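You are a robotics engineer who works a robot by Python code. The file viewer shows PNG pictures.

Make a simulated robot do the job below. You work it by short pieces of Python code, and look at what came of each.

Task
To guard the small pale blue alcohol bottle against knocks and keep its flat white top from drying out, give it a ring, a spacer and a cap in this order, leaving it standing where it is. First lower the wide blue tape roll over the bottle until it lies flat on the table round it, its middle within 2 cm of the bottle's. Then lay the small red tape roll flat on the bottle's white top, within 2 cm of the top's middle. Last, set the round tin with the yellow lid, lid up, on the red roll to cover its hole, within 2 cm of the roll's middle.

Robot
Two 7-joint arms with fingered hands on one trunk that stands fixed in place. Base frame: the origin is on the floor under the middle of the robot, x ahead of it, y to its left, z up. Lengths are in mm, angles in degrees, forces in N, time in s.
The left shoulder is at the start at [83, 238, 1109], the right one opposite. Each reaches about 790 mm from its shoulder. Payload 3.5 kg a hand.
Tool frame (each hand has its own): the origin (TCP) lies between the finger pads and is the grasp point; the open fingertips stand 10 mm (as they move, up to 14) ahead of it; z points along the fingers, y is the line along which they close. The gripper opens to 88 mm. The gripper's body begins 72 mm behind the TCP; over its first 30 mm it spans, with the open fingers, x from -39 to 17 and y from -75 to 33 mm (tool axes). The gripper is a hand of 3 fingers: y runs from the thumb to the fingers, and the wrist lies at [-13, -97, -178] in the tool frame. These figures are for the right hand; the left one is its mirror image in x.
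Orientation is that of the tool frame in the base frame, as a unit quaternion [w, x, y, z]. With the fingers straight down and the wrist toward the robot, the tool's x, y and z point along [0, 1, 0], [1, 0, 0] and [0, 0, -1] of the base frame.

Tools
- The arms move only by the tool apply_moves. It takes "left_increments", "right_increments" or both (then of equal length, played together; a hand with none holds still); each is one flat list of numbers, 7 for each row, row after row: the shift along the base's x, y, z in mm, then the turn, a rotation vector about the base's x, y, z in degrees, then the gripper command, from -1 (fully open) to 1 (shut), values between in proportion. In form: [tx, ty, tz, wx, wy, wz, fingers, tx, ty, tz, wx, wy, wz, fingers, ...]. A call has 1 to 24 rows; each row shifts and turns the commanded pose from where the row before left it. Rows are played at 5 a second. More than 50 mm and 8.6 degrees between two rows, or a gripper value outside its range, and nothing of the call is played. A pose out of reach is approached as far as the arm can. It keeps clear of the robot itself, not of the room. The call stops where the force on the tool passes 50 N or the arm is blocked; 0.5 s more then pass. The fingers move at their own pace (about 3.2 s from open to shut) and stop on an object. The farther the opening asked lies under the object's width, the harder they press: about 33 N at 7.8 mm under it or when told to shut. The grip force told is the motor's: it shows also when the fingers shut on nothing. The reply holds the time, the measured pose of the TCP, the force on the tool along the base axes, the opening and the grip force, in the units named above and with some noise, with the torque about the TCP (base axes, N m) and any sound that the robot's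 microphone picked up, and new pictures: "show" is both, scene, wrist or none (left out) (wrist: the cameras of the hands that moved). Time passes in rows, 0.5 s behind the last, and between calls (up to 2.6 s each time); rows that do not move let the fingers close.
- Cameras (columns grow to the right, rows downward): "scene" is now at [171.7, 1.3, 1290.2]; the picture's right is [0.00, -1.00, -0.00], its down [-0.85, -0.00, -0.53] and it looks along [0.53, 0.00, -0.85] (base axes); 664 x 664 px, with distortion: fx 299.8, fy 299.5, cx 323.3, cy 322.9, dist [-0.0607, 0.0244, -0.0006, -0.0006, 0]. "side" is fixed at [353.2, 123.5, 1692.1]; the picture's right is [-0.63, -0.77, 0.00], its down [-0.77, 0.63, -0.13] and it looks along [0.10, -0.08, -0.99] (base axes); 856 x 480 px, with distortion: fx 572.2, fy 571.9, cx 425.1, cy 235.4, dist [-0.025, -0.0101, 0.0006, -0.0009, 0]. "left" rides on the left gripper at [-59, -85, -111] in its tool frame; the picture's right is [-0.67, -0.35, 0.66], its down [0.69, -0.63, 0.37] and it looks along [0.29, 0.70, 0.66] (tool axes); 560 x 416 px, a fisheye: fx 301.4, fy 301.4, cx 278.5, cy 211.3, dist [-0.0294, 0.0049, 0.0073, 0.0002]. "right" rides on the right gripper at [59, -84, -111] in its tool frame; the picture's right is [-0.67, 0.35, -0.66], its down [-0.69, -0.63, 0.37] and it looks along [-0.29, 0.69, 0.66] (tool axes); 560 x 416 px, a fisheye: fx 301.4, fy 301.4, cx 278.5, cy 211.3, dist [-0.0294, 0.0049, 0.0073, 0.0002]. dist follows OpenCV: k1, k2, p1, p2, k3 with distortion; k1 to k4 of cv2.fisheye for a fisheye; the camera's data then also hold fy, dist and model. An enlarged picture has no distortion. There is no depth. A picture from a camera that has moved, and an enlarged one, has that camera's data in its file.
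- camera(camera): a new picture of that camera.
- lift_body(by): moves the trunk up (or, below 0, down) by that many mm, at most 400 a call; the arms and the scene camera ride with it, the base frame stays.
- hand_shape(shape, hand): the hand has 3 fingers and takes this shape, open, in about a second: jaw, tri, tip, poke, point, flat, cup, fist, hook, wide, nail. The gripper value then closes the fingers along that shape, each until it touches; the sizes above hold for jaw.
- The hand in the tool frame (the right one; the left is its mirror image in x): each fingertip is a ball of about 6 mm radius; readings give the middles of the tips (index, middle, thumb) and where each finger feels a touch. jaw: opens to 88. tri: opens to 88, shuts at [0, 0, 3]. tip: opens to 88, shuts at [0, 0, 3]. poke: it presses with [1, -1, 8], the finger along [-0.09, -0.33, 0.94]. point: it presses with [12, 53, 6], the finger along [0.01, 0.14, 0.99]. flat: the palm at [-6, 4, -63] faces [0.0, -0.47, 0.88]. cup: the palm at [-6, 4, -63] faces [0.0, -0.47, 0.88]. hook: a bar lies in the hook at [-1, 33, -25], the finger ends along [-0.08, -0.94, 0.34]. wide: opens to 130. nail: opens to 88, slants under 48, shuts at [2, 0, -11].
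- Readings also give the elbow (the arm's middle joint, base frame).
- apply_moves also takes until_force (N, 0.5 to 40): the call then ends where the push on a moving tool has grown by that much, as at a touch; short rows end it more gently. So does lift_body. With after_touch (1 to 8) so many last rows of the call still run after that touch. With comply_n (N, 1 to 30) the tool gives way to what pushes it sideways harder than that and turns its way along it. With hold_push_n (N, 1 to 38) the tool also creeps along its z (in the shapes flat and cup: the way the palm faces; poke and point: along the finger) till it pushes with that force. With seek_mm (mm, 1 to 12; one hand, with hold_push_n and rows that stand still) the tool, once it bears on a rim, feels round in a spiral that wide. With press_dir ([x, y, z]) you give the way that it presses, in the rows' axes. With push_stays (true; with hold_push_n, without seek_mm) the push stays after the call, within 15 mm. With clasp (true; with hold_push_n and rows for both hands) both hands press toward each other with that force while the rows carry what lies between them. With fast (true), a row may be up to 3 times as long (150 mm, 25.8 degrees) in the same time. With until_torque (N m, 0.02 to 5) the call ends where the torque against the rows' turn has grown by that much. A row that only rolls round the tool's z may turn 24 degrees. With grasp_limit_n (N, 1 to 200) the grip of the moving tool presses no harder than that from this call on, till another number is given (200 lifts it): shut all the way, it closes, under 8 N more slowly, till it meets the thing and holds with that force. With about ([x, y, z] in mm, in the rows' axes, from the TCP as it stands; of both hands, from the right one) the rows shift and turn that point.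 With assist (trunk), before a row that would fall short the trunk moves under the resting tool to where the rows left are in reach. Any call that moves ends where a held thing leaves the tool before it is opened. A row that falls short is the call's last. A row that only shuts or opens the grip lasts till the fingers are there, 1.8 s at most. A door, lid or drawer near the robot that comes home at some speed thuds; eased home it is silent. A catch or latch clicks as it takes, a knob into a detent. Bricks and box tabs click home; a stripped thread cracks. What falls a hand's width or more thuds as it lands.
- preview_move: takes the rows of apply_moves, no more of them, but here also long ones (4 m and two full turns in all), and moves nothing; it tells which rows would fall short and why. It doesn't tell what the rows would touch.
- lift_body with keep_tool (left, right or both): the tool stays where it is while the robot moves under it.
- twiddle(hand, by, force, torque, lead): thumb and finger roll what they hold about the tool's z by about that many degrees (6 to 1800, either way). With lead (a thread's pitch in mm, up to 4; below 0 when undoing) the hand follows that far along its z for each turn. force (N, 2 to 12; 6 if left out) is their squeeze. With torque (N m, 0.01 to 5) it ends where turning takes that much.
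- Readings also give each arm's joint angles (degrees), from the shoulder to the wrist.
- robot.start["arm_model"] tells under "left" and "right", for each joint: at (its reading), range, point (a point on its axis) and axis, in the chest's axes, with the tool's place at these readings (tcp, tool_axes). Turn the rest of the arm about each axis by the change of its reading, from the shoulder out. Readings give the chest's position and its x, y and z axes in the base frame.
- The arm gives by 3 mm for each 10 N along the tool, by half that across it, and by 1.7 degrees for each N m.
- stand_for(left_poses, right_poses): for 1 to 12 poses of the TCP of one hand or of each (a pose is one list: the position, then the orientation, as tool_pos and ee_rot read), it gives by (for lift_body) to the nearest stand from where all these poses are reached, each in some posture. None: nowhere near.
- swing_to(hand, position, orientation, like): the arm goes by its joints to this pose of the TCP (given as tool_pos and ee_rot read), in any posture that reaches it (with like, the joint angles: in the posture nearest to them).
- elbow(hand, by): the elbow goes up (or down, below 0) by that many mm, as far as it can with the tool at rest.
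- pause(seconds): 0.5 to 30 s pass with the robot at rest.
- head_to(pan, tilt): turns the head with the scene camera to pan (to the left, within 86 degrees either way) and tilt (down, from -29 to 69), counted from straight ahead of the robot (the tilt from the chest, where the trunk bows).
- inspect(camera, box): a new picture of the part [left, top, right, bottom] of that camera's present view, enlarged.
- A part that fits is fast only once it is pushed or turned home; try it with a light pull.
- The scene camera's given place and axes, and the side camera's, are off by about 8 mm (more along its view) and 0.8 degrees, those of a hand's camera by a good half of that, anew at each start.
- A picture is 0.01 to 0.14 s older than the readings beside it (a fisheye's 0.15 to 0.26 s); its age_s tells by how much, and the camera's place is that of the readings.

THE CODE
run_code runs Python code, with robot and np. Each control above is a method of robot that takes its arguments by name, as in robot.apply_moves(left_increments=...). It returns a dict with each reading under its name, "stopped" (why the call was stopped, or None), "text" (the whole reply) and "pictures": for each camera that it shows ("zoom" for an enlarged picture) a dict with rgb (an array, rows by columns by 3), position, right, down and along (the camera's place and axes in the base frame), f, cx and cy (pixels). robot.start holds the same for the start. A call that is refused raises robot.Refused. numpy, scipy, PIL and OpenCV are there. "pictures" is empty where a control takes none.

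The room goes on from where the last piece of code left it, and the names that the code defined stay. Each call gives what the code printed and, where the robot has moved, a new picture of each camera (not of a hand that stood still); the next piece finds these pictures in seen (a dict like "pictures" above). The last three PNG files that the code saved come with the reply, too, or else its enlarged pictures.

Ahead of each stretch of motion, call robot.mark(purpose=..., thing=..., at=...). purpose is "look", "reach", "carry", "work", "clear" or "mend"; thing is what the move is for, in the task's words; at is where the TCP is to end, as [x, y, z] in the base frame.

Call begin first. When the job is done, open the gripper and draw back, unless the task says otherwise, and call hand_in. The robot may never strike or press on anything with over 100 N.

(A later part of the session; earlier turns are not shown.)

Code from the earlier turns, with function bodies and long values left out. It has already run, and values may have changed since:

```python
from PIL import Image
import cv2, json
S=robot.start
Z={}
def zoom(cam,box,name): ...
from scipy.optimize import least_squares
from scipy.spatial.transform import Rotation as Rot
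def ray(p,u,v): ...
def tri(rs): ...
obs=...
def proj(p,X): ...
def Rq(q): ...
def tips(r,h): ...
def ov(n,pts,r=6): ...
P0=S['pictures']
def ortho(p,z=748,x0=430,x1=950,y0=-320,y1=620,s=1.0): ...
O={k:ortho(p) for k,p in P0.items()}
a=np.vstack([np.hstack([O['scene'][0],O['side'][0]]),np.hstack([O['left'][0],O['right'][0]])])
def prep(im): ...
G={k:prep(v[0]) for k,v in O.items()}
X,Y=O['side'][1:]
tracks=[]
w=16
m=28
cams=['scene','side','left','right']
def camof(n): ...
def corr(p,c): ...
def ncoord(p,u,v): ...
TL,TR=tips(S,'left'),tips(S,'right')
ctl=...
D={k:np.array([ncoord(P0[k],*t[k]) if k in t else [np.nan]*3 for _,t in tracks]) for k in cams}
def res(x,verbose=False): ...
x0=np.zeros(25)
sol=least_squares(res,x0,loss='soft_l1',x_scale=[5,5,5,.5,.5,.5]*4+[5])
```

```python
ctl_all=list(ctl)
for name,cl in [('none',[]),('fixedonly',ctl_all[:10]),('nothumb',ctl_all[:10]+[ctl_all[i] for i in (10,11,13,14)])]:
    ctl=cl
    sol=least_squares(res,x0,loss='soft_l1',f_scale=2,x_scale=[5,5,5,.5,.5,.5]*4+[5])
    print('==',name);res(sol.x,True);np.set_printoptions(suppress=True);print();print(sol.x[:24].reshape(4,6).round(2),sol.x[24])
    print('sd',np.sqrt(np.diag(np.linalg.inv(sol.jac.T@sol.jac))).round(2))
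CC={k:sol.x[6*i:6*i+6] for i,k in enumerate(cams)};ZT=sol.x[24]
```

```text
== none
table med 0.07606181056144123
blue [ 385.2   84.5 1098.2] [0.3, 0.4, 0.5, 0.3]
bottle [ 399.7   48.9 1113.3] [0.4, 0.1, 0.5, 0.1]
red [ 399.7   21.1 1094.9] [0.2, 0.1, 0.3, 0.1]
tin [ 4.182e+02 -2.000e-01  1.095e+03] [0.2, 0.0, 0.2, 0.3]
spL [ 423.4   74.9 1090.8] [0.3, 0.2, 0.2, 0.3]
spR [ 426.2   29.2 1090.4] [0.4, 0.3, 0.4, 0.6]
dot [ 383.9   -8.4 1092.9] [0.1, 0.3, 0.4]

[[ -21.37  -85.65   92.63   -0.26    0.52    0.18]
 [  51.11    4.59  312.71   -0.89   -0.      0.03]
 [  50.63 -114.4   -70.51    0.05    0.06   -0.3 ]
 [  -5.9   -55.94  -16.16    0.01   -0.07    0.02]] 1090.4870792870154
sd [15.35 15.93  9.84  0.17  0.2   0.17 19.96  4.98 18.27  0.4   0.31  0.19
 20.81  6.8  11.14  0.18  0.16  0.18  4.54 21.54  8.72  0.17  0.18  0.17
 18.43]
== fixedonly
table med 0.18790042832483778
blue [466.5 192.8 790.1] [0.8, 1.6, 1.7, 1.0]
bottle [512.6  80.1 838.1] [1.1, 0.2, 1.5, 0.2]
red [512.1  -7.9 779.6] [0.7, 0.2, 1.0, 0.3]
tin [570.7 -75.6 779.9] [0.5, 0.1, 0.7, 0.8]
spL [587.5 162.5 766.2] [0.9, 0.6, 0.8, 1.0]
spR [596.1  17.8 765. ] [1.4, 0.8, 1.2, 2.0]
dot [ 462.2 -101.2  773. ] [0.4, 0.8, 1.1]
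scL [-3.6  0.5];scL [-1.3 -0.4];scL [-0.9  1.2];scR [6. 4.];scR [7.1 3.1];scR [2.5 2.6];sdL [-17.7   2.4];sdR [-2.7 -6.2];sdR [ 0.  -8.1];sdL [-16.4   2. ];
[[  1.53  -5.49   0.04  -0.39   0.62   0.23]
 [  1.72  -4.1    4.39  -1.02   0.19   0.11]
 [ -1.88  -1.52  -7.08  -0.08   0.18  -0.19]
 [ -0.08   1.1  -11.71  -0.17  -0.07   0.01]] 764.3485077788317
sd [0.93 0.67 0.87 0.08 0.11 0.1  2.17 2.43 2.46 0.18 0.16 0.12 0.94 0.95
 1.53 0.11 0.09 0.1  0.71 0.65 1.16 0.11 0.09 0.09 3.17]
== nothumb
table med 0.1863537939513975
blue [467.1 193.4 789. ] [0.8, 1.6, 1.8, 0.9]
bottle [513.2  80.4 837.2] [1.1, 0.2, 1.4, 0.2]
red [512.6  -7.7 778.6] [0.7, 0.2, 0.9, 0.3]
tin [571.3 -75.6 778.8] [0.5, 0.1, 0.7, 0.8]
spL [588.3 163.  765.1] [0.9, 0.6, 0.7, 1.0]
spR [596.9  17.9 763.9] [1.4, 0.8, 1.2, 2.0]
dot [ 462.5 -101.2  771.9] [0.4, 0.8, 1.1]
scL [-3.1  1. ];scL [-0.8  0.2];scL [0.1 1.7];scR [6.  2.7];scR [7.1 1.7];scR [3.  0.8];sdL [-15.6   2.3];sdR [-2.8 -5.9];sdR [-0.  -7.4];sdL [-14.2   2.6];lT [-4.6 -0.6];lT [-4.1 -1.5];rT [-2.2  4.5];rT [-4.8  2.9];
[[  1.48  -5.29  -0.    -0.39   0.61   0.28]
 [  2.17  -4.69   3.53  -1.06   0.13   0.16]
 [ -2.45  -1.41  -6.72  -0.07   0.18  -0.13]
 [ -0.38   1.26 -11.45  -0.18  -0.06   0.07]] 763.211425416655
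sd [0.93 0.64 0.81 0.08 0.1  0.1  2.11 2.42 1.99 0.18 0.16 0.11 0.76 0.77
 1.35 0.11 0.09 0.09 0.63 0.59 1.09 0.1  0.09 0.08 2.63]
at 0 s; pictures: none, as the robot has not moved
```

```python
def rob(e): return np.sign(e)*np.sqrt(2*(np.sqrt(1+e*e)-1)+1e-12)
def res(x,verbose=False):
    C={k:x[6*i:6*i+6] for i,k in enumerate(cams)};zt=x[24];out=[]
    pts=[];hs=[]
    for k in cams:
        q=corr(P0[k],C[k]);d=D[k]@np.stack([q['right'],q['down'],q['along']],0)
        pts.append(q['position'][:2]+d[:,:2]*((zt-q['position'][2])/d[:,2])[:,None]);hs.append(q['position'][2]-zt)
    sc=590/np.mean(hs)
    pts=np.array(pts);e=(pts-np.nanmean(pts,0)).ravel()*sc;e=e[~np.isnan(e)]
    if verbose: print('table med',np.median(abs(e)))
    out+=list(rob(e/0.4)*0.5)
    for k,o in obs.items():
        rs=[ray(corr(Z[n],C[camof(n)]),u,v) for n,u,v in o];Xp,er=tri(rs)
        if verbose: print(k,Xp.round(1),er)
        for o_,d in rs: out+=list(np.cross(Xp-o_,d)*sc/1.0)
    for n,u,v,Xp,s in ctl:
        e=(proj(corr(Z[n],C[camof(n)]),Xp)[0]-[u,v])
        if verbose: print(n,e.round(1),end=';')
        out+=list(e/s)
    for k in cams:
        s=1 if k in('scene','side') else .55
        out+=list(C[k]/(s*np.array([5,5,8,.5,.5,.5])))
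    return np.array(out)
for name,cl in [('none',[]),('nothumb',ctl_all[:10]+[ctl_all[i] for i in (10,11,13,14)])]:
    ctl=cl
    sol=least_squares(res,x0,x_scale=[5,5,5,.5,.5,.5]*4+[5])
    print('==',name);res(sol.x,True);print();print(sol.x[:24].reshape(4,6).round(2),sol.x[24])
    print('sd',np.sqrt(np.diag(np.linalg.inv(sol.jac.T@sol.jac))).round(2))
CC={k:sol.x[6*i:6*i+6] for i,k in enumerate(cams)};ZT=sol.x[24]
```

```text
== none
table med 0.12980475201644187
blue [474.1 195.3 774.4] [0.8, 1.7, 1.9, 0.9]
bottle [521.1  80.3 824.1] [1.1, 0.2, 1.3, 0.3]
red [521.   -9.7 764.2] [0.6, 0.4, 0.9, 0.3]
tin [581.1 -78.9 764.3] [0.5, 0.2, 0.7, 0.8]
spL [598.1 164.6 749.7] [0.9, 0.8, 0.9, 1.0]
spR [607.1  16.6 748.8] [1.4, 0.7, 1.2, 2.0]
dot [ 470.2 -105.2  757. ] [0.3, 0.9, 1.1]

[[ 2.68 -4.07  4.56 -0.35  0.67  0.12]
 [-1.65 -2.18  0.83 -0.66  0.14  0.05]
 [-1.01 -0.36  1.07 -0.22  0.14 -0.26]
 [-1.71  1.96 -4.43 -0.16  0.02 -0.09]] 747.0134104213716
sd [2.04 1.95 2.68 0.06 0.11 0.14 2.55 2.79 5.25 0.16 0.13 0.17 1.97 2.07
 2.99 0.12 0.08 0.12 1.95 1.98 2.68 0.12 0.09 0.12 6.07]
== nothumb
table med 0.13060054583358843
blue [471.5 195.8 780.4] [0.8, 1.7, 1.9, 0.9]
bottle [518.1  80.8 829.9] [1.0, 0.2, 1.3, 0.2]
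red [517.7  -8.9 770.2] [0.6, 0.4, 0.9, 0.3]
tin [577.5 -78.  770.2] [0.5, 0.2, 0.7, 0.8]
spL [595.1 164.8 755.7] [1.0, 0.8, 0.9, 1.0]
spR [603.7  17.1 754.8] [1.4, 0.7, 1.2, 2.0]
dot [ 466.9 -104.   763. ] [0.3, 0.9, 1.1]
scL [-5.  -1.6];scL [-2.7 -2.4];scL [-1.9 -1.7];scR [1.9 1.7];scR [2.7 0.9];scR [-2.1 -1.7];sdL [-3.1 -1.5];sdR [-1.6 -3. ];sdR [ 3.4 -1.3];sdL [0.3 1.4];lT [ 1.5 -4.4];lT [ 1.3 -4.8];rT [-3.6  3.5];rT [-5.9  2.3];
[[ 1.57 -4.66 -0.64 -0.37  0.69  0.25]
 [ 0.26 -2.02 -3.35 -0.77  0.09  0.19]
 [-4.05 -0.8  -3.88 -0.17  0.17 -0.12]
 [-0.28  1.31 -9.65 -0.22  0.04  0.04]] 753.0290688923175
sd [0.79 0.55 0.72 0.06 0.09 0.09 1.67 1.95 1.51 0.14 0.12 0.1  0.6  0.64
 1.02 0.09 0.07 0.08 0.55 0.5  0.91 0.09 0.07 0.07 1.97]
at 0 s; pictures: none, as the robot has not moved
```

```python
ctl=[(n,u,v,Xp,s*2.0) for n,u,v,Xp,s in ctl]
sol=least_squares(res,sol.x,x_scale=[5,5,5,.5,.5,.5]*4+[5]);res(sol.x,True)
CC={k:sol.x[6*i:6*i+6] for i,k in enumerate(cams)};ZT=sol.x[24];print('\n',ZT,CC)
def cz(n): return corr(Z[n],CC[camof(n)])
def onz(p,u,v,z):
    o,d=ray(p,u,v);return o+d*(z-o[2])/d[2]
def circ(c,r,z,n=120):
    t=np.linspace(0,2*np.pi,n,endpoint=False);return np.stack([c[0]+r*np.cos(t),c[1]+r*np.sin(t),np.full(n,z)],1)
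from scipy.ndimage import map_coordinates
def fitc(p,c,r,z,span=3,it=3):
    im=cv2.GaussianBlur(p['rgb'].astype(np.float32),(0,0),1.0);c=np.array(c,float)
    for _ in range(it):
        rr=np.arange(r-span,r+span,0.1)
        prof=np.array([[map_coordinates(im[...,ch],proj(p,circ(c,q,z))[:,::-1].T,order=1) for ch in range(3)] for q in rr])
        g=np.linalg.norm(np.gradient(prof,axis=0),axis=1);k=g.argmax(0)
        t=np.linspace(0,2*np.pi,120,endpoint=False);pts=c+rr[k][:,None]*np.stack([np.cos(t),np.sin(t)],1)
        s=least_squares(lambda x:np.linalg.norm(pts-x[:2],axis=1)-x[2],[*c,r],loss='cauchy',f_scale=0.3)
        c,r=s.x[:2],s.x[2];span=max(1.0,span*0.6)
    return c.round(1),round(2*r,1),round(float(np.median(abs(s.fun))),2)
for nm,c,r,h,ns in [('blue out',(473,195.5),55,27,['scA','sdA','lA','rA']),('blue core',(473,195.5),41,27,['scA','sdA','lA','rA']),('top',(519.5,80.5),22,77,['scA','sdA','lA','rA']),('red',(519.3,-9.3),31,18,['scB','sdB','lA','rA']),('red core',(519.3,-9.3),20.5,18,['scB','sdB']),('red in',(519.3,-9.3),16,18,['scB','sdB']),('tin',(579,-78.4),22,17,['scB','sdB','lA','rA'])]:
    print(nm,[fitc(cz(n),c,r,ZT+h,span=2.5) for n in ns])
# bottom front edges
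print('blue bottom',onz(cz('scA'),195,549,ZT),onz(cz('scA'),375,405,ZT),onz(cz('scA'),300,512,ZT))
print('bottle bottom',onz(cz('scA'),535,371,ZT),onz(cz('scA'),613,300,ZT),onz(cz('sdA'),500,166,ZT),onz(cz('sdA'),559,105,ZT))
print('red bottom',onz(cz('scB'),218,452,ZT),onz(cz('scB'),218,417,ZT+18))
print('tin bottom',onz(cz('scB'),447,252,ZT),onz(cz('scB'),449,215,ZT+17))
print('edge',onz(cz('scA'),500,528,ZT),onz(cz('scA'),50,528,ZT))
print('holder',tri([ray(cz('scB'),566,136),ray(cz('sdB'),524,54)]),tri([ray(cz('scB'),573,213),ray(cz('sdB'),572,112)]))
```

```text
table med 0.13045870134873036
blue [472.1 195.8 779.3] [0.8, 1.7, 1.9, 0.9]
bottle [518.9  80.9 828.9] [1.0, 0.2, 1.3, 0.3]
red [518.7  -9.  769.1] [0.6, 0.4, 0.9, 0.3]
tin [578.7 -78.1 769.1] [0.5, 0.2, 0.7, 0.8]
spL [595.9 165.  754.6] [0.9, 0.8, 0.9, 1.0]
spR [604.7  17.2 753.7] [1.4, 0.7, 1.2, 2.0]
dot [ 467.9 -104.3  761.9] [0.3, 0.9, 1.1]
scL [-7.6 -3.9];scL [-5.4 -4.8];scL [-6.3 -3.7];scR [2.9 1.5];scR [4.  0.8];scR [-1.3 -0.7];sdL [-2.9 -1.1];sdR [ 0.5 -1.8];sdR [ 5.7 -0.4];sdL [0.8 1.3];lT [-0.2 -5.8];lT [-0.6 -6. ];rT [-3.4  4.5];rT [-5.6  3.4];
 751.9135121426303 {'scene': array([ 1.87634655, -4.73538996,  0.1550497 , -0.35593212,  0.67682088,
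        0.16638184]), 'side': array([-0.38759331, -1.35630252, -2.93211419, -0.69597456,  0.11017106,
        0.10359635]), 'left': array([-3.54501574, -0.57542605, -2.99409971, -0.20352159,  0.14503365,
       -0.20754395]), 'right': array([-0.24230695,  1.20629224, -8.74181417, -0.17781756,  0.03026874,
       -0.0390095 ])}
blue out [(array([472.7, 195.2]), np.float64(111.1), 0.09), (array([474.1, 196.6]), np.float64(111.4), 0.0), (array([473.5, 197.6]), np.float64(111.1), 0.11), (array([473.9, 194.8]), np.float64(111.6), 0.11)]
blue core [(array([472.7, 195.2]), np.float64(81.4), 0.09), (array([473.4, 195. ]), np.float64(78.5), 0.34), (array([473.6, 195.5]), np.float64(77.9), 0.41), (array([473.9, 194.8]), np.float64(81.9), 0.1)]
top [(array([520.1,  81. ]), np.float64(46.0), 0.05), (array([519.3,  81.1]), np.float64(45.8), 0.1), (array([519.9,  81.1]), np.float64(40.1), 0.12), (array([519.5,  79.6]), np.float64(43.8), 0.32)]
red [(array([518.8,  -9.1]), np.float64(61.9), 0.01), (array([519. ,  -8.5]), np.float64(61.9), 0.0), (array([518.8,  -7.6]), np.float64(61.9), 0.19), (array([519.4,  -9.6]), np.float64(62.1), 0.19)]
red core [(array([518.9,  -9.1]), np.float64(40.6), 0.0), (array([519. ,  -8.5]), np.float64(40.6), 0.01)]
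red in [(array([518.9,  -9.1]), np.float64(34.5), 0.0), (array([519. ,  -8.5]), np.float64(34.5), 0.01)]
tin [(array([579.1, -78.7]), np.float64(44.7), 0.1), (array([579.1, -78. ]), np.float64(44.3), 0.1), (array([579.2, -77.4]), np.float64(45.0), 0.2), (array([580. , -79.3]), np.float64(44.5), 0.26)]
blue bottom [417.30388409 197.3900778  751.91351214] [476.20230762 140.18501132 751.91351214] [431.84729413 162.01065902 751.91351214]
bottle bottom [491.06120836  80.96901653 751.91351214] [523.3303337   52.60786892 751.91351214] [496.12756638  99.37054997 751.91351214] [501.25023058  58.22151633 751.91351214]
red bottom [487.26413456  -9.20425765 751.91351214] [488.0622297   -8.99091483 769.91351214]
tin bottom [556.53475471 -78.399721   751.91351214] [557.83590528 -77.35238035 768.91351214]
edge [425.45739166  89.07734008 751.91351214] [425.55385592 250.89846075 751.91351214]
holder (array([ 564.20954748, -108.06596163,  798.22793552]), [0.0, 0.0]) (array([ 535.10929611, -106.93388789,  801.06866627]), [0.0, 0.0])
at 0 s; pictures: none, as the robot has not moved
```

```python
zoom('scene',[0,140,130,310],'scL2')
zoom('left',[60,130,330,330],'lT2')
zoom('right',[270,130,500,320],'rT2')
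```

```text
scL2 {'position': array([ 171.7,    1.3, 1290.2]), 'right': array([ 0.0042, -1.    , -0.0001]), 'down': array([-0.8489, -0.0036, -0.5286]), 'along': array([ 0.5286,  0.0023, -0.8489]), 'f': 1127.4, 'cx': 1333.6, 'cy': 713.2, 'age_s': 0.046, 'rgb': (664, 664, 3)}
lT2 {'position': array([ 337.2,  227.3, 1162.1]), 'right': array([-0.3485, -0.6711, -0.6545]), 'down': array([-0.6315,  0.6841, -0.3651]), 'along': array([ 0.6927,  0.286 , -0.662 ]), 'f': 482.8, 'cx': 471.4, 'cy': 235.9, 'age_s': 0.17, 'rgb': (560, 560, 3)}
rT2 {'position': array([ 311.4,  -33.5, 1203.9]), 'right': array([ 0.35  , -0.6678,  0.657 ]), 'down': array([-0.6281, -0.6876, -0.3643]), 'along': array([ 0.695 , -0.2851, -0.6601]), 'f': 552.2, 'cx': 16.1, 'cy': 243.3, 'age_s': 0.23, 'rgb': (560, 560, 3)}
at 0 s; pictures: scL2.png, lT2.png, rT2.png
```

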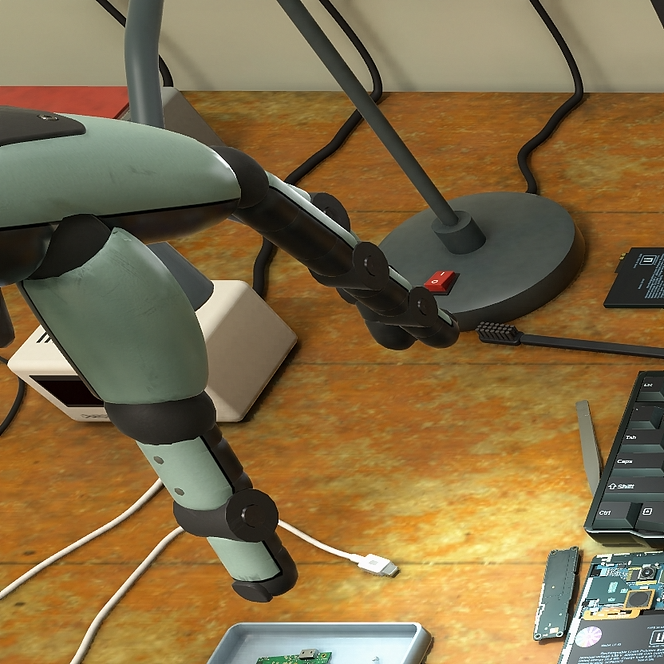

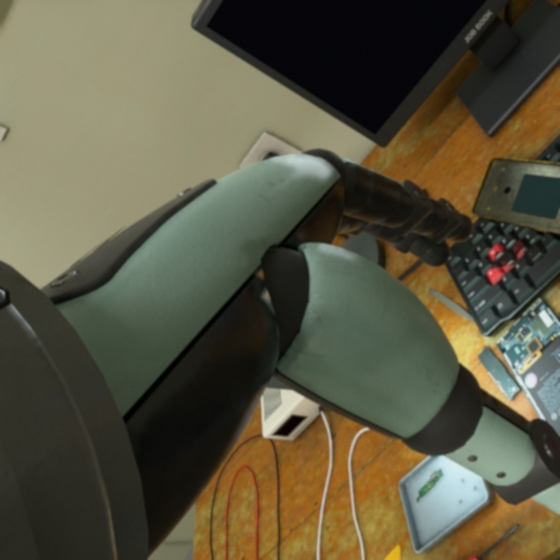

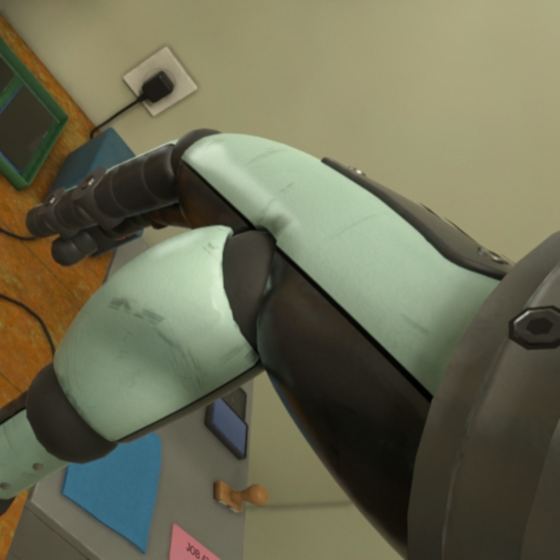

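```python
def toolray(p,u,v,r,h):
    o,d=ray(p,u,v);R=Rq(r[h+'_ee_rot']).inv();o=R.apply(o-np.array(r[h+'_tool_pos']));d=R.apply(d)
    if h=='left': o=o*[-1,1,1];d=d*[-1,1,1]
    return o,d
F={'idxMCP':[('scL2',237,178,'left'),('sdL',383,158,'left'),('sdR',372,174,'right'),('rT2',200,160,'right'),('lT2',322,175,'left')],
   'midMCP':[('sdL',324,190,'left'),('sdR',410,122,'right')],
   'idxPIP':[('scL2',358,262,'left'),('sdL',391,107,'left'),('sdR',311,178,'right'),('rT2',97,198,'right')],
   'midPIP':[('scL2',322,215,'left'),('sdL',303,106,'left'),('sdR',325,92,'right')],
   'thMCP':[('scL2',160,400,'left'),('sdL',520,318,'left'),('sdR',511,348,'right'),('scR',352,225,'right'),('lT',155,340,'left'),('rT',385,338,'right')],
   'thIP':[('scL2',222,508,'left'),('scR',322,425,'right'),('lT',290,415,'left'),('rT',245,418,'right'),('sdR',512,402,'right')],
   'thCMC':[('scL2',70,262,'left'),('lT2',290,305,'left'),('rT2',250,290,'right')]}
for k,o in F.items():
    X_,e=tri([toolray(cz(n),u,v,S,h) for n,u,v,h in o]);print(k,X_.round(1),e)
def onx(o,d,x): return (o+d*(x-o[0])/d[0]).round(1)
for u,v in [(232,212),(200,232),(160,240),(140,240)]:
    print('palm',[onx(*toolray(cz('scL2'),u,v,S,'left'),x) for x in (5,-5,-15)])
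for u,v in [(140,240),(180,290),(205,350),(215,410)]:
    print('thenar',[onx(*toolray(cz('scL2'),u,v,S,'left'),x) for x in (12,6,0)])
```

```text
idxMCP [  8.9  24.6 -65.7] [0.7, 0.6, 0.8, 1.5, 1.2]
midMCP [-14.5  31.  -48.3] [0.7, 0.7]
idxPIP [  8.7  39.3 -29.7] [0.6, 1.1, 1.2, 1.6]
midPIP [ -8.3  55.9 -33.1] [0.8, 0.7, 0.4]
thMCP [  3.3 -34.2 -43.8] [1.1, 2.8, 0.8, 0.3, 2.4, 1.7]
thIP [  2.8 -45.3 -19. ] [0.1, 1.4, 0.1, 1.2, 1.8]
thCMC [ 13.1 -30.5 -82.9] [1.7, 1.1, 2.3]
palm [array([  5. ,  20.3, -58.7]), array([ -5. ,  29.7, -52.2]), array([-15. ,  39.2, -45.8])]
palm [array([  5. ,   8.5, -61.2]), array([ -5. ,  17.5, -54.8]), array([-15. ,  26.5, -48.5])]
palm [array([  5. ,  -1.8, -66.3]), array([ -5. ,   6.8, -60.1]), array([-15. ,  15.5, -53.9])]
palm [array([  5. ,  -5.9, -69.3]), array([ -5. ,   2.6, -63.2]), array([-15. ,  11.1, -57.1])]
thenar [array([ 12. , -11.8, -73.5]), array([  6. ,  -6.7, -69.9]), array([  0. ,  -1.6, -66.2])]
thenar [array([ 12. , -14. , -61.4]), array([  6. ,  -9. , -57.5]), array([  0. ,  -3.9, -53.6])]
thenar [array([ 12. , -21.5, -49.7]), array([  6. , -16.6, -45.6]), array([  0. , -11.7, -41.4])]
thenar [array([ 12. , -32.2, -40.2]), array([  6. , -27.5, -35.8]), array([  0. , -22.9, -31.5])]
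at 0 s; pictures: none, as the robot has not moved
```

```python
def cp(k,p): return corr(p,CC[k])
print('lamp head',tri([ray(cp('side',P0['side']),50,352),ray(cp('scene',P0['scene']),28,212)]),tri([ray(cp('side',P0['side']),2,314),ray(cp('scene',P0['scene']),20,125)]))
print('yellow',[onz(cz('sdA'),u,v,ZT).round() for u,v in [(277,431),(235,420),(212,360),(150,318)]])
BL=np.array([473.3,195.5]);BO=np.array([519.6,81.0]);RD=np.array([519.0,-8.9]);TN=np.array([579.2,-78.4])
Rd=Rot.from_matrix(np.array([[0,1,0],[1,0,0],[0,0,-1.]]).T)
def two(a,b,l1,l2,sg):
    a=np.array(a,float);b=np.array(b,float);d=b-a;L=np.linalg.norm(d[1:]);u=d[1:]/L;L2=min(L,l1+l2-.01)
    s=(l1*l1-l2*l2+L2*L2)/(2*L2);h=np.sqrt(max(l1*l1-s*s,0));n=np.array([u[1],-u[0]])*sg
    return np.r_[a[0]+d[0]*s/L,a[1:]+u*s+n*h]
def tipsw(w): return np.array([[5,w/2+5.5,2.5],[-9.3,w/2+6,3],[0,-w/2-6.5,2]])
def spheres(w,h):
    ti,tm,tt=tipsw(w);out=[]
    def seg(a,b,r0,r1):
        for t in np.linspace(0,1,8): out.append([*(np.array(a)*(1-t)+np.array(b)*t),r0*(1-t)+r1*t])
    pi=two([9,24,-66],ti,39,33.5,1);pm=two([-14,26,-63],tm,42.5,36.5,1)
    seg([9,24,-66],pi,9,8);seg(pi,ti,8,6);seg([-14,26,-63],pm,9,8);seg(pm,tm,8.5,6)
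    c=np.array([8,-28,-83.]);m=c+(tt-c)*0.46
    seg(c,(c+m)/2,13,14);seg((c+m)/2,m,14,10);seg(m,tt,10,6.5)
    for x in(-13,-2,8): seg([x,20,-67],[x,-35,-97],11,13)
    seg([-13,-60,-130],[-13,-97,-178],42,45);seg([62,-92,-119],[66,-100,-127],22,22)
    out=np.array(out)
    if h=='left': out[:,0]*=-1
    return out
def cyl_d(P,c,r,z0,z1):
    dr=np.linalg.norm(P[:,:2]-c,axis=1)-r;dz=np.maximum(P[:,2]-z1,z0-P[:,2])
    return np.where((dr<0)&(dz<0),np.maximum(dr,dz),np.hypot(np.maximum(dr,0),np.maximum(dz,0)))
def clear(pos,R,w,h,extra={}):
    s=spheres(w,h);P=pos+R.apply(s[:,:3]);r=s[:,3]
    o={'bottle':np.minimum(cyl_d(P,BO,28.5,ZT,ZT+58),cyl_d(P,BO,23,ZT,ZT+77)),'red':cyl_d(P,RD,31,ZT,ZT+18),'table':P[:,2]-ZT}
    for k,a in extra.items(): o[k]=cyl_d(P,*a)
    return {k:round(float((v-r).min()),1) for k,v in o.items()}
PHI=30;W=60
def clasp_pose(c,z,yaw,gap,w=W):
    out={}
    for h,sg in(('right',1),('left',-1)):
        R0=Rot.from_euler('x',sg*PHI,degrees=True)*Rd
        t=tipsw(w)*[sg,1,1];t=R0.apply(t)[[0,2],:2]
        s=least_squares(lambda p:np.linalg.norm(t+p,axis=1)-(55.6+6),[0,-sg*55.]).x+[0,-sg*gap]
        Y=Rot.from_euler('z',yaw,degrees=True)
        out[h]=(np.r_[c,z]+Y.apply(np.r_[s,0]),Y*R0)
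    return out
for yaw in(-20,-25,-30,-35):
    g=clasp_pose(BL,ZT+17,yaw,7);print(yaw,{h:(g[h][0].round(),clear(*g[h],W,h,{'blue':(BL,55.6,ZT,ZT+26)})) for h in g})
for yaw in(5,0,-5,-10):
    g=clasp_pose(BO+[0,2],ZT+17,yaw,0);print(yaw,{h:(g[h][0].round(),clear(*g[h],W,h,{'blue':(BO+[0,2],55.6,ZT,ZT+26)})) for h in g})
def qw(R): q=R.as_quat();return [float(q[3]),*map(float,q[:3])]
gs=[clasp_pose(BL,ZT+17,-30,7),clasp_pose(BL,ZT+115,-30,0),clasp_pose(BO,ZT+115,0,0),clasp_pose(BO,ZT+17,0,0)]
print(robot.stand_for(left_poses=[[*map(float,g['left'][0]),*qw(g['left'][1])] for g in gs],right_poses=[[*map(float,g['right'][0]),*qw(g['right'][1])] for g in gs])['text'])
```

```text
lamp head (array([618.14689993, 533.19717467, 948.18487826]), [6.6, 6.6]) (array([ 648.56064443,  468.71184253, 1075.14107291]), [20.5, 20.5])
yellow [array([464., 262., 752.]), array([481., 275., 752.]), array([511., 265., 752.]), array([546., 276., 752.])]
-20 {'right': (array([456., 138., 769.]), {'bottle': -9.4, 'red': 70.6, 'table': 3.8, 'blue': 5.5}), 'left': (array([497., 251., 769.]), {'bottle': 118.1, 'red': 205.5, 'table': 3.8, 'blue': 5.5})}
-25 {'right': (array([451., 139., 769.]), {'bottle': -2.6, 'red': 71.1, 'table': 3.8, 'blue': 5.5}), 'left': (array([502., 248., 769.]), {'bottle': 113.4, 'red': 200.6, 'table': 3.8, 'blue': 5.5})}
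-30 {'right': (array([446., 142., 769.]), {'bottle': 5.3, 'red': 73.0, 'table': 3.8, 'blue': 5.5}), 'left': (array([507., 246., 769.]), {'bottle': 108.4, 'red': 195.6, 'table': 3.8, 'blue': 5.5})}
-35 {'right': (array([442., 144., 769.]), {'bottle': 13.7, 'red': 76.3, 'table': 3.8, 'blue': 5.5}), 'left': (array([511., 243., 769.]), {'bottle': 103.3, 'red': 190.3, 'table': 3.8, 'blue': 5.5})}
5 {'right': (array([528.,  30., 769.]), {'bottle': 24.8, 'red': 6.0, 'table': 3.8, 'blue': -0.5}), 'left': (array([519., 136., 769.]), {'bottle': 28.2, 'red': 108.1, 'table': 3.8, 'blue': -0.5})}
0 {'right': (array([523.,  30., 769.]), {'bottle': 24.9, 'red': 10.3, 'table': 3.8, 'blue': -0.5}), 'left': (array([523., 136., 769.]), {'bottle': 28.3, 'red': 108.0, 'table': 3.8, 'blue': -0.5})}
-5 {'right': (array([519.,  30., 769.]), {'bottle': 25.0, 'red': 7.9, 'table': 3.8, 'blue': -0.5}), 'left': (array([528., 136., 769.]), {'bottle': 28.4, 'red': 105.7, 'table': 3.8, 'blue': -0.5})}
-10 {'right': (array([514.,  30., 769.]), {'bottle': 25.1, 'red': 1.0, 'table': 3.8, 'blue': -0.5}), 'left': (array([532., 135., 769.]), {'bottle': 28.4, 'red': 103.2, 'table': 3.8, 'blue': -0.5})}
by: 0.0
at 0 s; pictures: scene, side
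```

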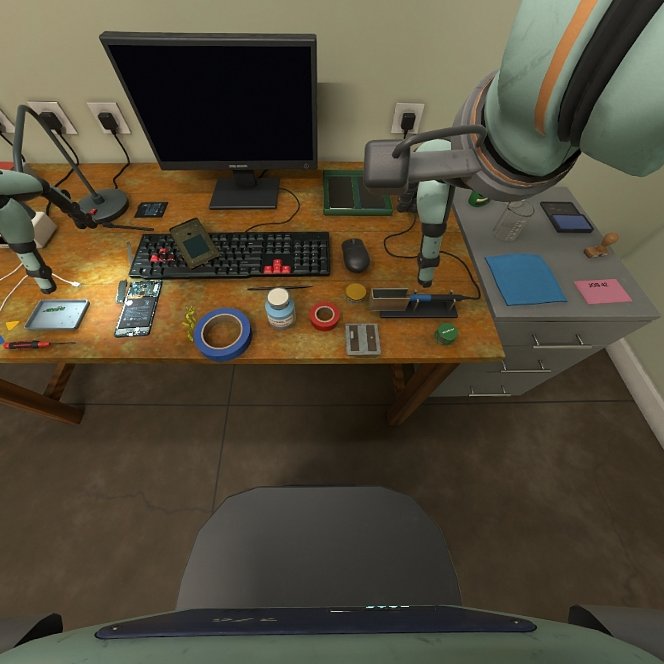

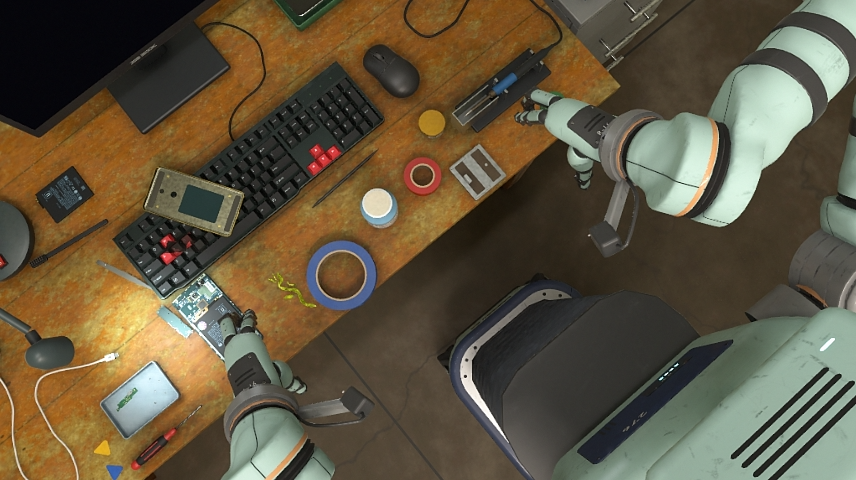

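```python
def gv(w): return float(np.clip(1-2*w/88,-1,1))
def pose(r,h): return np.array(r[h+'_tool_pos'],float),Rq(r[h+'_ee_rot'])
def rows_from(ps,gs):
    out=[]
    for (p0,R0),(p1,R1),g in zip(ps[:-1],ps[1:],gs):
        out+=[*map(float,p1-p0),*map(float,np.degrees((R1*R0.inv()).as_rotvec())),float(g)]
    return out
YAW=-35
gs=[clasp_pose(BL,ZT+60,YAW,7),clasp_pose(BL,ZT+17,YAW,7),clasp_pose(BL,ZT+115,YAW,0),clasp_pose(BO,ZT+115,0,0),clasp_pose(BO,ZT+17,0,0)]
r=robot.preview_move(**{h+'_increments':rows_from([pose(S,h)]+[g[h] for g in gs],[gv(W)]*5) for h in('left','right')})
print(r['text'])
```

```text
right hand would fall short: row 1, 2, 3, 4 (row 1: joint 7 at its end (1 is at the shoulder); short by 196.0 mm and 24.0 degrees; another posture of the arm reaches the last pose; with assist the robot looks for a place from which the rows are in reach)
left fingertips at the last pose, as now bent (base frame): [[572.0, 128.0, 771.0], [573.0, 140.0, 764.0], [473.0, 133.0, 770.0]]
right fingertips at the last pose, as now bent (base frame): [[571.0, 32.0, 772.0], [572.0, 21.0, 764.0], [472.0, 27.0, 770.0]]
at 0 s; pictures: scene, side
```

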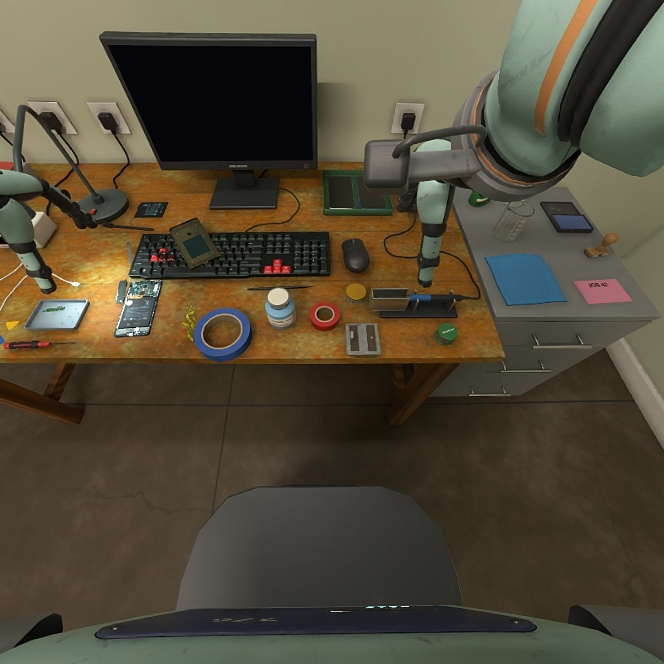

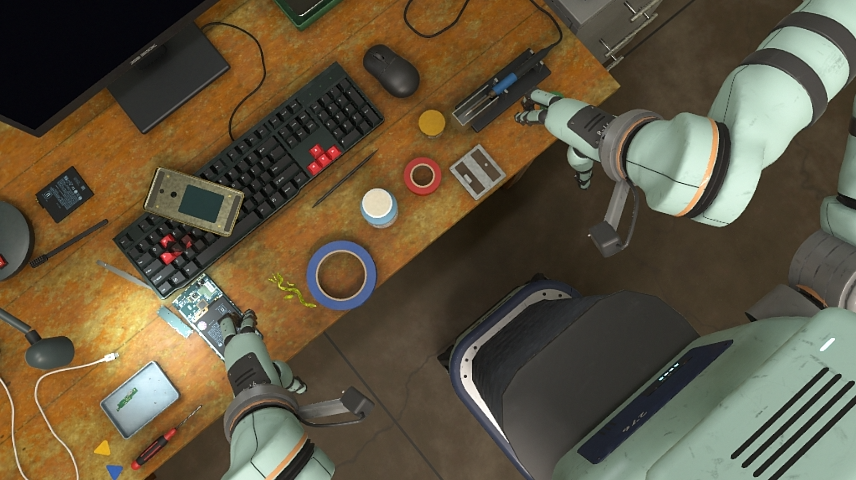

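```python
AM=S['arm_model']
def fk(h,q,r=S):
    m=AM[h];R=np.eye(3);t=np.zeros(3);pts=[]
    for i in range(7):
        a=np.array(m['axis'][i]);p=np.array(m['point'][i]);pts.append(R@p+t)
        Ri=cv2.Rodrigues(a/np.linalg.norm(a)*np.radians(q[i]-m['at'][i]))[0]
        t=R@(p-Ri@p)+t;R=R@Ri
    C=np.array(r['chest axes']).T;c=np.array(r['chest position'])
    return C@(R@np.array(m['tcp'])+t)+c,C@R@np.array(m['tool_axes']).T,np.array(pts)@C.T+c
def ik(h,p,R,q0,r=S,wr=0.003):
    lo,hi=np.array(AM[h]['range']).T;Rm=R.as_matrix();q0=np.clip(q0,lo+.1,hi-.1)
    def f(q):
        a,b,_=fk(h,q,r);return np.r_[a-p,200*cv2.Rodrigues(b@Rm.T)[0].ravel(),wr*(q-q0)]
    s=least_squares(f,q0,bounds=(lo,hi),max_nfev=60);return s.x,np.linalg.norm(s.fun[:6])
rng=np.random.default_rng(0)
lo,hi=np.array(AM['right']['range']).T
for g in (gs[1],gs[4]):
    L=[]
    for i in range(40):
        q,e=ik('right',*g['right'],rng.uniform(lo,hi))
        if e<1:L.append((q,fk('right',q)[2][3]))
    for q,el in sorted(L,key=lambda a:(a[0][5]>0,a[1][2])): print(q.round(),el.round())
    print()
# pointing alternative
def point_pose(c,z,az,gap,pitch,dyaw=0,tip=np.array([12,52,0.])):
    u=np.array([np.cos(np.radians(az)),np.sin(np.radians(az)),0])
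    R=Rot.from_euler('z',az+180+dyaw,degrees=True)*Rot.from_euler('y',-pitch,degrees=True)*Rd
    return np.r_[c,z]+u*(55.6+6+gap)-R.apply(tip),R
for pitch in(25,35):
    ps=[point_pose(BL,ZT+60,-125,7,pitch),point_pose(BL,ZT+16,-125,7,pitch),point_pose(BL,ZT+115,-125,0,pitch),point_pose(BO,ZT+115,-125,0,pitch),point_pose(BO,ZT+16,-125,0,pitch)]
    print([p[0].round() for p in ps])
    print(robot.preview_move(right_increments=rows_from([pose(S,'right')]+ps,[-1]*5))['text'])
```

```text
[ 26. -20. -44.  87. -11. -99. 125.] [ 144. -107.  841.]
[  33.  -15.  -50.   87.    0. -106.  135.] [ 176. -128.  842.]
[ 23. -23. -43.  87. -15. -96. 121.] [132. -99. 843.]
[ 23. -23. -42.  87. -15. -96. 121.] [131. -98. 843.]
[ 23. -23. -42.  87. -15. -96. 121.] [131. -98. 843.]
[ 23. -23. -42.  87. -15. -95. 121.] [130. -98. 843.]
[  36.  -12.  -52.   87.    5. -109.  140.] [ 192. -136.  845.]
[  37.  -12.  -53.   87.    7. -110.  141.] [ 197. -138.  846.]
[  40.  -10.  -55.   88.   12. -112.  146.] [ 211. -145.  850.]
[  44.   -7.  -59.   88.   18. -115.  152.] [ 231. -153.  858.]
[  53.   -3.  -66.   88.   31. -119.  164.] [ 268. -165.  881.]
[  56.   -1.  -69.   88.   35. -119.  168.] [ 281. -167.  892.]
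[  58.   -0.  -71.   88.   38. -120.  171.] [ 291. -169.  901.]
[  59.    0.  -72.   88.   39. -120.  172.] [ 294. -169.  903.]
[  59.    0.  -72.   88.   39. -120.  172.] [ 294. -169.  903.]
[  78.    4.  -88.   88.   58. -115. -171.] [ 345. -160.  977.]
[  90.    3.  -98.   88.   66. -107. -163.] [ 362. -139. 1031.]
[  33.  -14.  -50.   87.  114.  107. -112.] [ 180. -130.  842.]
[  38.  -11.  -54.   88.  117.  111. -109.] [ 202. -141.  847.]
[ 54.  -2. -68.  88. 132. 119. -95.] [ 276. -166.  887.]
[ 68.   3. -80.  88. 149. 119. -79.] [ 324. -168.  939.]
[ 103.   -1. -110.   88. -164.   95.  -34.] [ 360. -106. 1088.]
[ 103.   -1. -110.   88. -164.   94.  -33.] [ 360. -105. 1090.]
[ 104.   -1. -110.   88. -163.   94.  -33.] [ 360. -105. 1090.]
[ 104.   -1. -110.   88. -163.   94.  -33.] [ 360. -104. 1090.]
[ 137.  -22. -137.   87. -120.   51.    4.] [ 262.    9. 1179.]

[ 29.  -4. -17.  97.  30. -81.  61.] [ 183. -195.  825.]
[ 29.  -3. -18.  97.  30. -81.  61.] [ 185. -199.  825.]
[ 28.  -8. -15.  97.  28. -81.  57.] [ 176. -180.  825.]
[ 27. -11. -12.  97.  27. -82.  53.] [ 170. -165.  827.]
[ 26. -16.  -7.  97.  24. -82.  47.] [ 161. -141.  831.]
[ 35.  11. -31.  97.  36. -77.  78.] [ 224. -261.  841.]
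[ 36.  12. -32.  97.  36. -77.  79.] [ 227. -265.  843.]
[ 48.  26. -51.  98.  39. -69.  98.] [ 281. -319.  894.]
[ 57.  32. -63.  98.  40. -64. 110.] [ 312. -335.  935.]
[ 64.  35. -72.  99.  39. -60. 118.] [ 331. -338.  966.]
[ 68.  37. -77.  99.  38. -58. 123.] [ 342. -338.  985.]
[  89.   36. -104.   99.   32.  -49.  148.] [ 378. -308. 1073.]
[  91.   36. -106.   99.   31.  -48.  151.] [ 381. -303. 1082.]
[  92.   35. -107.   99.   31.  -47.  153.] [ 382. -300. 1086.]
[  94.   35. -110.   99.   30.  -46.  156.] [ 384. -294. 1094.]
[ 101.   31. -119.   98.   25.  -44.  168.] [ 389. -268. 1123.]
[ 111.   24. -133.   98.   17.  -41. -171.] [ 389. -221. 1159.]
[  29.   -4.  -18.   97.  164.   81. -165.] [ 185. -198.  825.]

[array([417.,  94., 790.]), array([417.,  94., 746.]), array([421., 100., 845.]), array([467., -15., 845.]), array([467., -15., 746.])]
every row is in reach
right fingertips at the last pose, as now bent (base frame): [[488.0, 24.0, 767.0], [500.0, 17.0, 766.0], [440.0, -53.0, 726.0]]
[array([419.,  98., 782.]), array([419.,  98., 738.]), array([423., 103., 837.]), array([470., -11., 837.]), array([470., -11., 738.])]
every row is in reach
right fingertips at the last pose, as now bent (base frame): [[488.0, 25.0, 766.0], [501.0, 18.0, 766.0], [446.0, -45.0, 711.0]]
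at 0 s; pictures: scene, side
```

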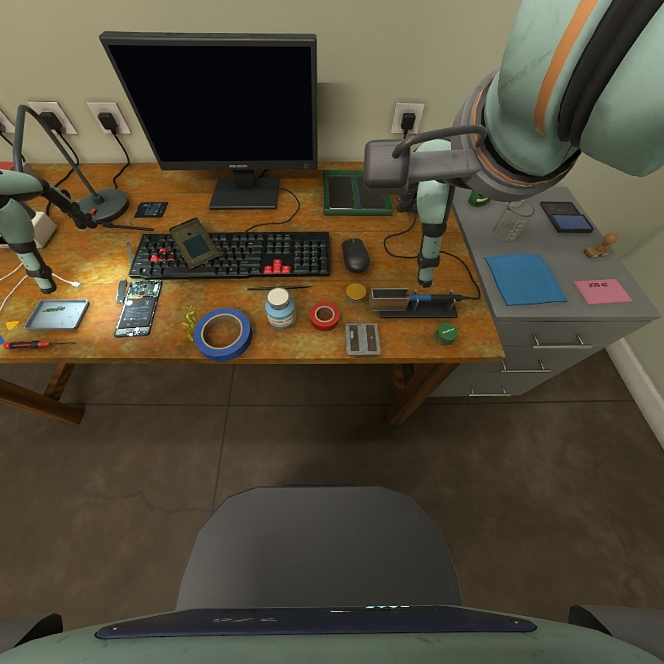

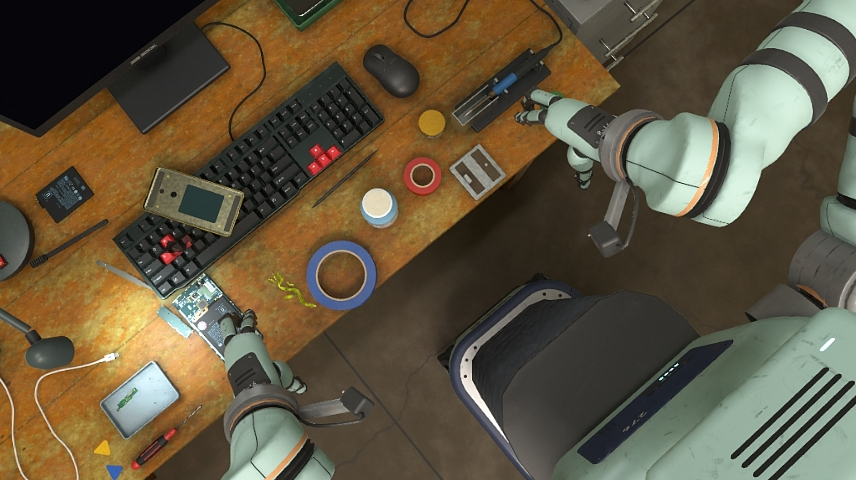

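```python
AZ=-129;WR=84;YR=10
def hold(c,z,gap):
    o=clasp_pose(c,z,AZ+90,gap)
    R=Rot.from_euler('z',YR,degrees=True)*Rot.from_euler('x',PHI,degrees=True)*Rd
    u=np.array([np.cos(np.radians(AZ)),np.sin(np.radians(AZ)),0])
    o['right']=(np.r_[c,z]+u*(61.6+gap)-R.apply(tipsw(WR)[0]),R)
    return o
WW={'left':W,'right':WR}
for c,gap in((BL,6),(BO+[0,2],0),(BO+[0,2],4)):
    g=hold(c,ZT+17,gap);print({h:(g[h][0].round(),clear(*g[h],WW[h],h,{'blue':(c,55.6,ZT,ZT+26)})) for h in g})
gs=[hold(BL,ZT+70,8),hold(BL,ZT+17,6),hold(BL,ZT+115,0),hold(BO,ZT+115,0),hold(BO,ZT+17,0)]
r=robot.preview_move(**{h+'_increments':rows_from([pose(S,h)]+[g[h] for g in gs],[gv(WW[h])]*5) for h in('left','right')})
print(r['text'])
from scipy.spatial.transform import Slerp
from math import comb
def ease(n): t=np.arange(n+1)/n;return (1-np.cos(np.pi*t))/2
def bez(ctrl,R0,R1,n):
    ctrl=np.array(ctrl,float);k=len(ctrl)-1;t=np.linspace(0,1,400)
    B=sum(comb(k,i)*((1-t)**(k-i)*t**i)[:,None]*ctrl[i] for i in range(k+1))
    s=np.r_[0,np.cumsum(np.linalg.norm(np.diff(B,axis=0),axis=1))]+t*1e-9;s/=s[-1]
    sl=Slerp([0,1],Rot.concatenate([R0,R1]))
    return [(np.array([np.interp(e,s,B[:,j]) for j in range(3)]),sl(float(np.clip(e,0,1)))) for e in ease(n)]
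paths={}
for h in('left','right'):
    p0,R0=pose(S,h);p1,R1=gs[0][h]
    paths[h]=bez([p0,p1+[0,0,110],p1],R0,R1,16)
    print(h,[min(clear(p,R,88,h,{'blue':(BL,55.6,ZT,ZT+26)}).values()) for p,R in paths[h]],max(np.linalg.norm(a[0]-b[0]) for a,b in zip(paths[h],paths[h][1:])))
def hh(a,b):
    A=spheres(W,'left');B=spheres(WR,'right');PA=a[0]+a[1].apply(A[:,:3]);PB=b[0]+b[1].apply(B[:,:3])
    return round(float((np.linalg.norm(PA[:,None]-PB[None],axis=2)-A[:,3][:,None]-B[:,3][None]).min()))
print([hh(a,b) for a,b in zip(paths['left'],paths['right'])])
inc={h+'_increments':rows_from(paths[h],[gv(WW[h])]*16) for h in paths}
print(robot.preview_move(**inc)['text'])
```

```text
{'right': (array([385., 129., 769.]), {'bottle': 44.7, 'red': 105.5, 'table': 3.4, 'blue': 6.0}), 'left': (array([513., 239., 769.]), {'bottle': 98.2, 'red': 185.1, 'table': 3.8, 'blue': 4.7})}
{'right': (array([435.,  21., 769.]), {'bottle': 25.6, 'red': 2.3, 'table': 3.4, 'blue': -0.0}), 'left': (array([556., 122., 769.]), {'bottle': 27.5, 'red': 83.7, 'table': 3.8, 'blue': -0.5})}
{'right': (array([433.,  18., 769.]), {'bottle': 29.6, 'red': 2.5, 'table': 3.4, 'blue': 4.0}), 'left': (array([558., 125., 769.]), {'bottle': 30.7, 'red': 87.7, 'table': 3.8, 'blue': 2.9})}
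every row is in reach
left fingertips at the last pose, as now bent (base frame): [[590.0, 84.0, 771.0], [598.0, 93.0, 764.0], [516.0, 150.0, 770.0]]
right fingertips at the last pose, as now bent (base frame): [[481.0, 33.0, 771.0], [484.0, 21.0, 763.0], [385.0, 10.0, 770.0]]
left [266.1, 264.0, 258.1, 248.3, 235.1, 218.3, 199.1, 178.0, 155.8, 133.4, 111.8, 91.8, 74.4, 60.3, 49.5, 42.7, 40.5] 25.121795358486704
right [301.2, 298.2, 289.1, 274.5, 255.1, 232.0, 206.4, 179.4, 151.0, 124.3, 101.0, 83.2, 72.6, 64.7, 48.7, 39.1, 36.0] 35.069624711583565
[207, 206, 202, 197, 190, 183, 176, 171, 169, 169, 150, 137, 128, 123, 120, 119, 119]
every row is in reach
left fingertips at the last pose, as now bent (base frame): [[549.0, 205.0, 824.0], [557.0, 213.0, 816.0], [475.0, 271.0, 822.0]]
right fingertips at the last pose, as now bent (base frame): [[430.0, 141.0, 824.0], [433.0, 129.0, 816.0], [334.0, 119.0, 823.0]]
at 0 s; pictures: scene, side
```

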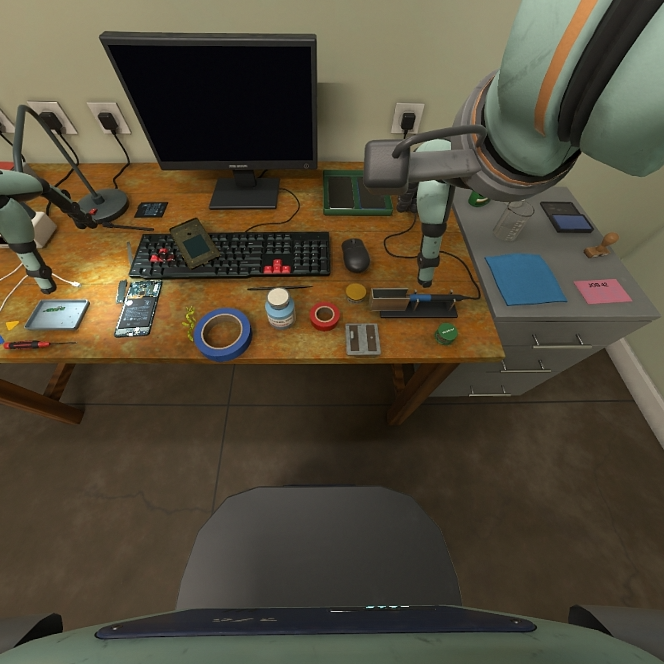

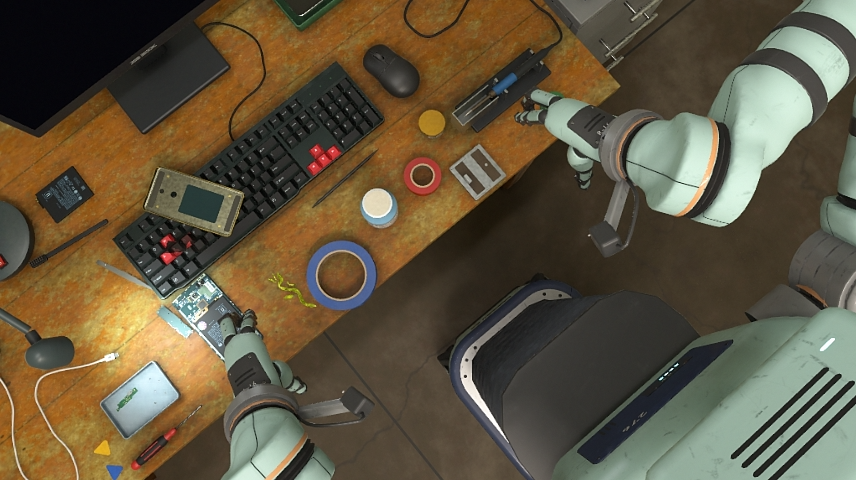

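```python
AZ=-135;YR=12;W=54;WW={'left':W,'right':WR}
def hold(c,z,gap):
    o=clasp_pose(c,z,AZ+90,gap,W)
    R=Rot.from_euler('z',YR,degrees=True)*Rot.from_euler('x',PHI,degrees=True)*Rd
    u=np.array([np.cos(np.radians(AZ)),np.sin(np.radians(AZ)),0])
    o['right']=(np.r_[c,z]+u*(61.6+gap)-R.apply(tipsw(WR)[0]),R)
    return o
for c,gap in((BL,6),(BO+[0,2],0),(BO+[0,2],4)):
    g=hold(c,ZT+17,gap);print({h:(g[h][0].round(),clear(*g[h],WW[h],h,{'blue':(c,55.6,ZT,ZT+26)})) for h in g})
gs=[hold(BL,ZT+65,7),hold(BL,ZT+17,6),hold(BL,ZT+115,0),hold(BO,ZT+115,0),hold(BO,ZT+17,0)]
t1=robot.preview_move(**{h+'_increments':rows_from([pose(S,h)]+[g[h] for g in gs],[gv(WW[h])]*5) for h in('left','right')})['text']
paths={}
for h in('left','right'):
    p0,R0=pose(S,h);p1,R1=gs[0][h]
    paths[h]=bez([p0,p1+[0,0,110],p1],R0,R1,16)
inc={h+'_increments':rows_from(paths[h],[gv(WW[h])]*16) for h in paths}
t2=robot.preview_move(**inc)['text'];print(t1,t2)
if t1.startswith('every') and t2.startswith('every'):
    robot.mark(purpose='reach',thing='wide blue tape roll',at=[float(v) for v in gs[1]['left'][0]])
    r1=robot.apply_moves(**inc);print(r1['text'])
    CMD={h:gs[0][h] for h in paths};print({h:CMD[h][0] for h in CMD})
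```

```text
{'right': (array([380., 132., 769.]), {'bottle': 50.7, 'red': 112.0, 'table': 3.4, 'blue': 6.0}), 'left': (array([519., 236., 769.]), {'bottle': 94.8, 'red': 181.7, 'table': 3.8, 'blue': 4.8})}
{'right': (array([431.,  24., 769.]), {'bottle': 25.7, 'red': 6.9, 'table': 3.4, 'blue': 0.0}), 'left': (array([561., 119., 769.]), {'bottle': 27.4, 'red': 81.3, 'table': 3.8, 'blue': -0.5})}
{'right': (array([428.,  21., 769.]), {'bottle': 29.7, 'red': 7.4, 'table': 3.4, 'blue': 4.0}), 'left': (array([564., 122., 769.]), {'bottle': 30.8, 'red': 85.2, 'table': 3.8, 'blue': 3.0})}
every row is in reach
left fingertips at the last pose, as now bent (base frame): [[592.0, 78.0, 771.0], [601.0, 86.0, 764.0], [525.0, 152.0, 770.0]]
right fingertips at the last pose, as now bent (base frame): [[477.0, 37.0, 771.0], [480.0, 26.0, 763.0], [381.0, 11.0, 770.0]] every row is in reach
left fingertips at the last pose, as now bent (base frame): [[551.0, 197.0, 820.0], [559.0, 205.0, 812.0], [484.0, 271.0, 818.0]]
right fingertips at the last pose, as now bent (base frame): [[425.0, 146.0, 819.0], [429.0, 135.0, 811.0], [329.0, 121.0, 818.0]]
time: 4.5
left_tool_pos: [519.5, 236.1, 818.0]
left_ee_rot: [0.1, 0.892, 0.37, -0.239]
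left_wrist_force: [0.0, 0.0, 0.5]
left_moment: [0.03, 0.01, 0.02]
left_width: 51.7
left_grip_force: 0.0
left_shape: jaw
left_fingertips: [[-5.2, 33.2, 4.0], [8.5, 32.7, 3.3], [-0.5, -32.8, 1.7]]
left_joint angles: [41.5, 53.2, -24.3, 82.5, 123.9, -84.2, 4.2]
left_elbow: [238.9, 449.4, 961.5]
right_tool_pos: [377.6, 130.9, 819.4]
right_ee_rot: [-0.202, 0.608, 0.751, 0.16]
right_wrist_force: [-0.7, 0.2, -0.4]
right_moment: [0.0, -0.02, -0.05]
right_width: 80.2
right_grip_force: 0.0
right_shape: jaw
right_fingertips: [[4.2, 47.8, 2.9], [-9.4, 48.0, 4.1], [0.1, -47.7, 2.0]]
right_joint angles: [80.1, 25.0, -87.5, 116.3, 43.3, -78.4, 143.2]
right_elbow: [371.6, -260.3, 1018.5]
left joints allow a turn about the tool's z of: [60.0, -160.0]
right joints allow a turn about the tool's z of: [40.0, -310.0]
trunk travel left (down, up): [-189.0, 265.0]
chest position: [29.0, 1.0, 1111.4]
chest axes: [[0.9823, -0.0002, -0.1875], [0.0, 1.0, -0.0012], [0.1875, 0.0012, 0.9823]]
head pan, tilt: [0.2, 47.3]
{'left': array([520.12986012, 236.53515727, 816.91351214]), 'right': array([379.49063742, 131.65848164, 816.57857565])}
at 4 s; pictures: scene, right, left, side
```

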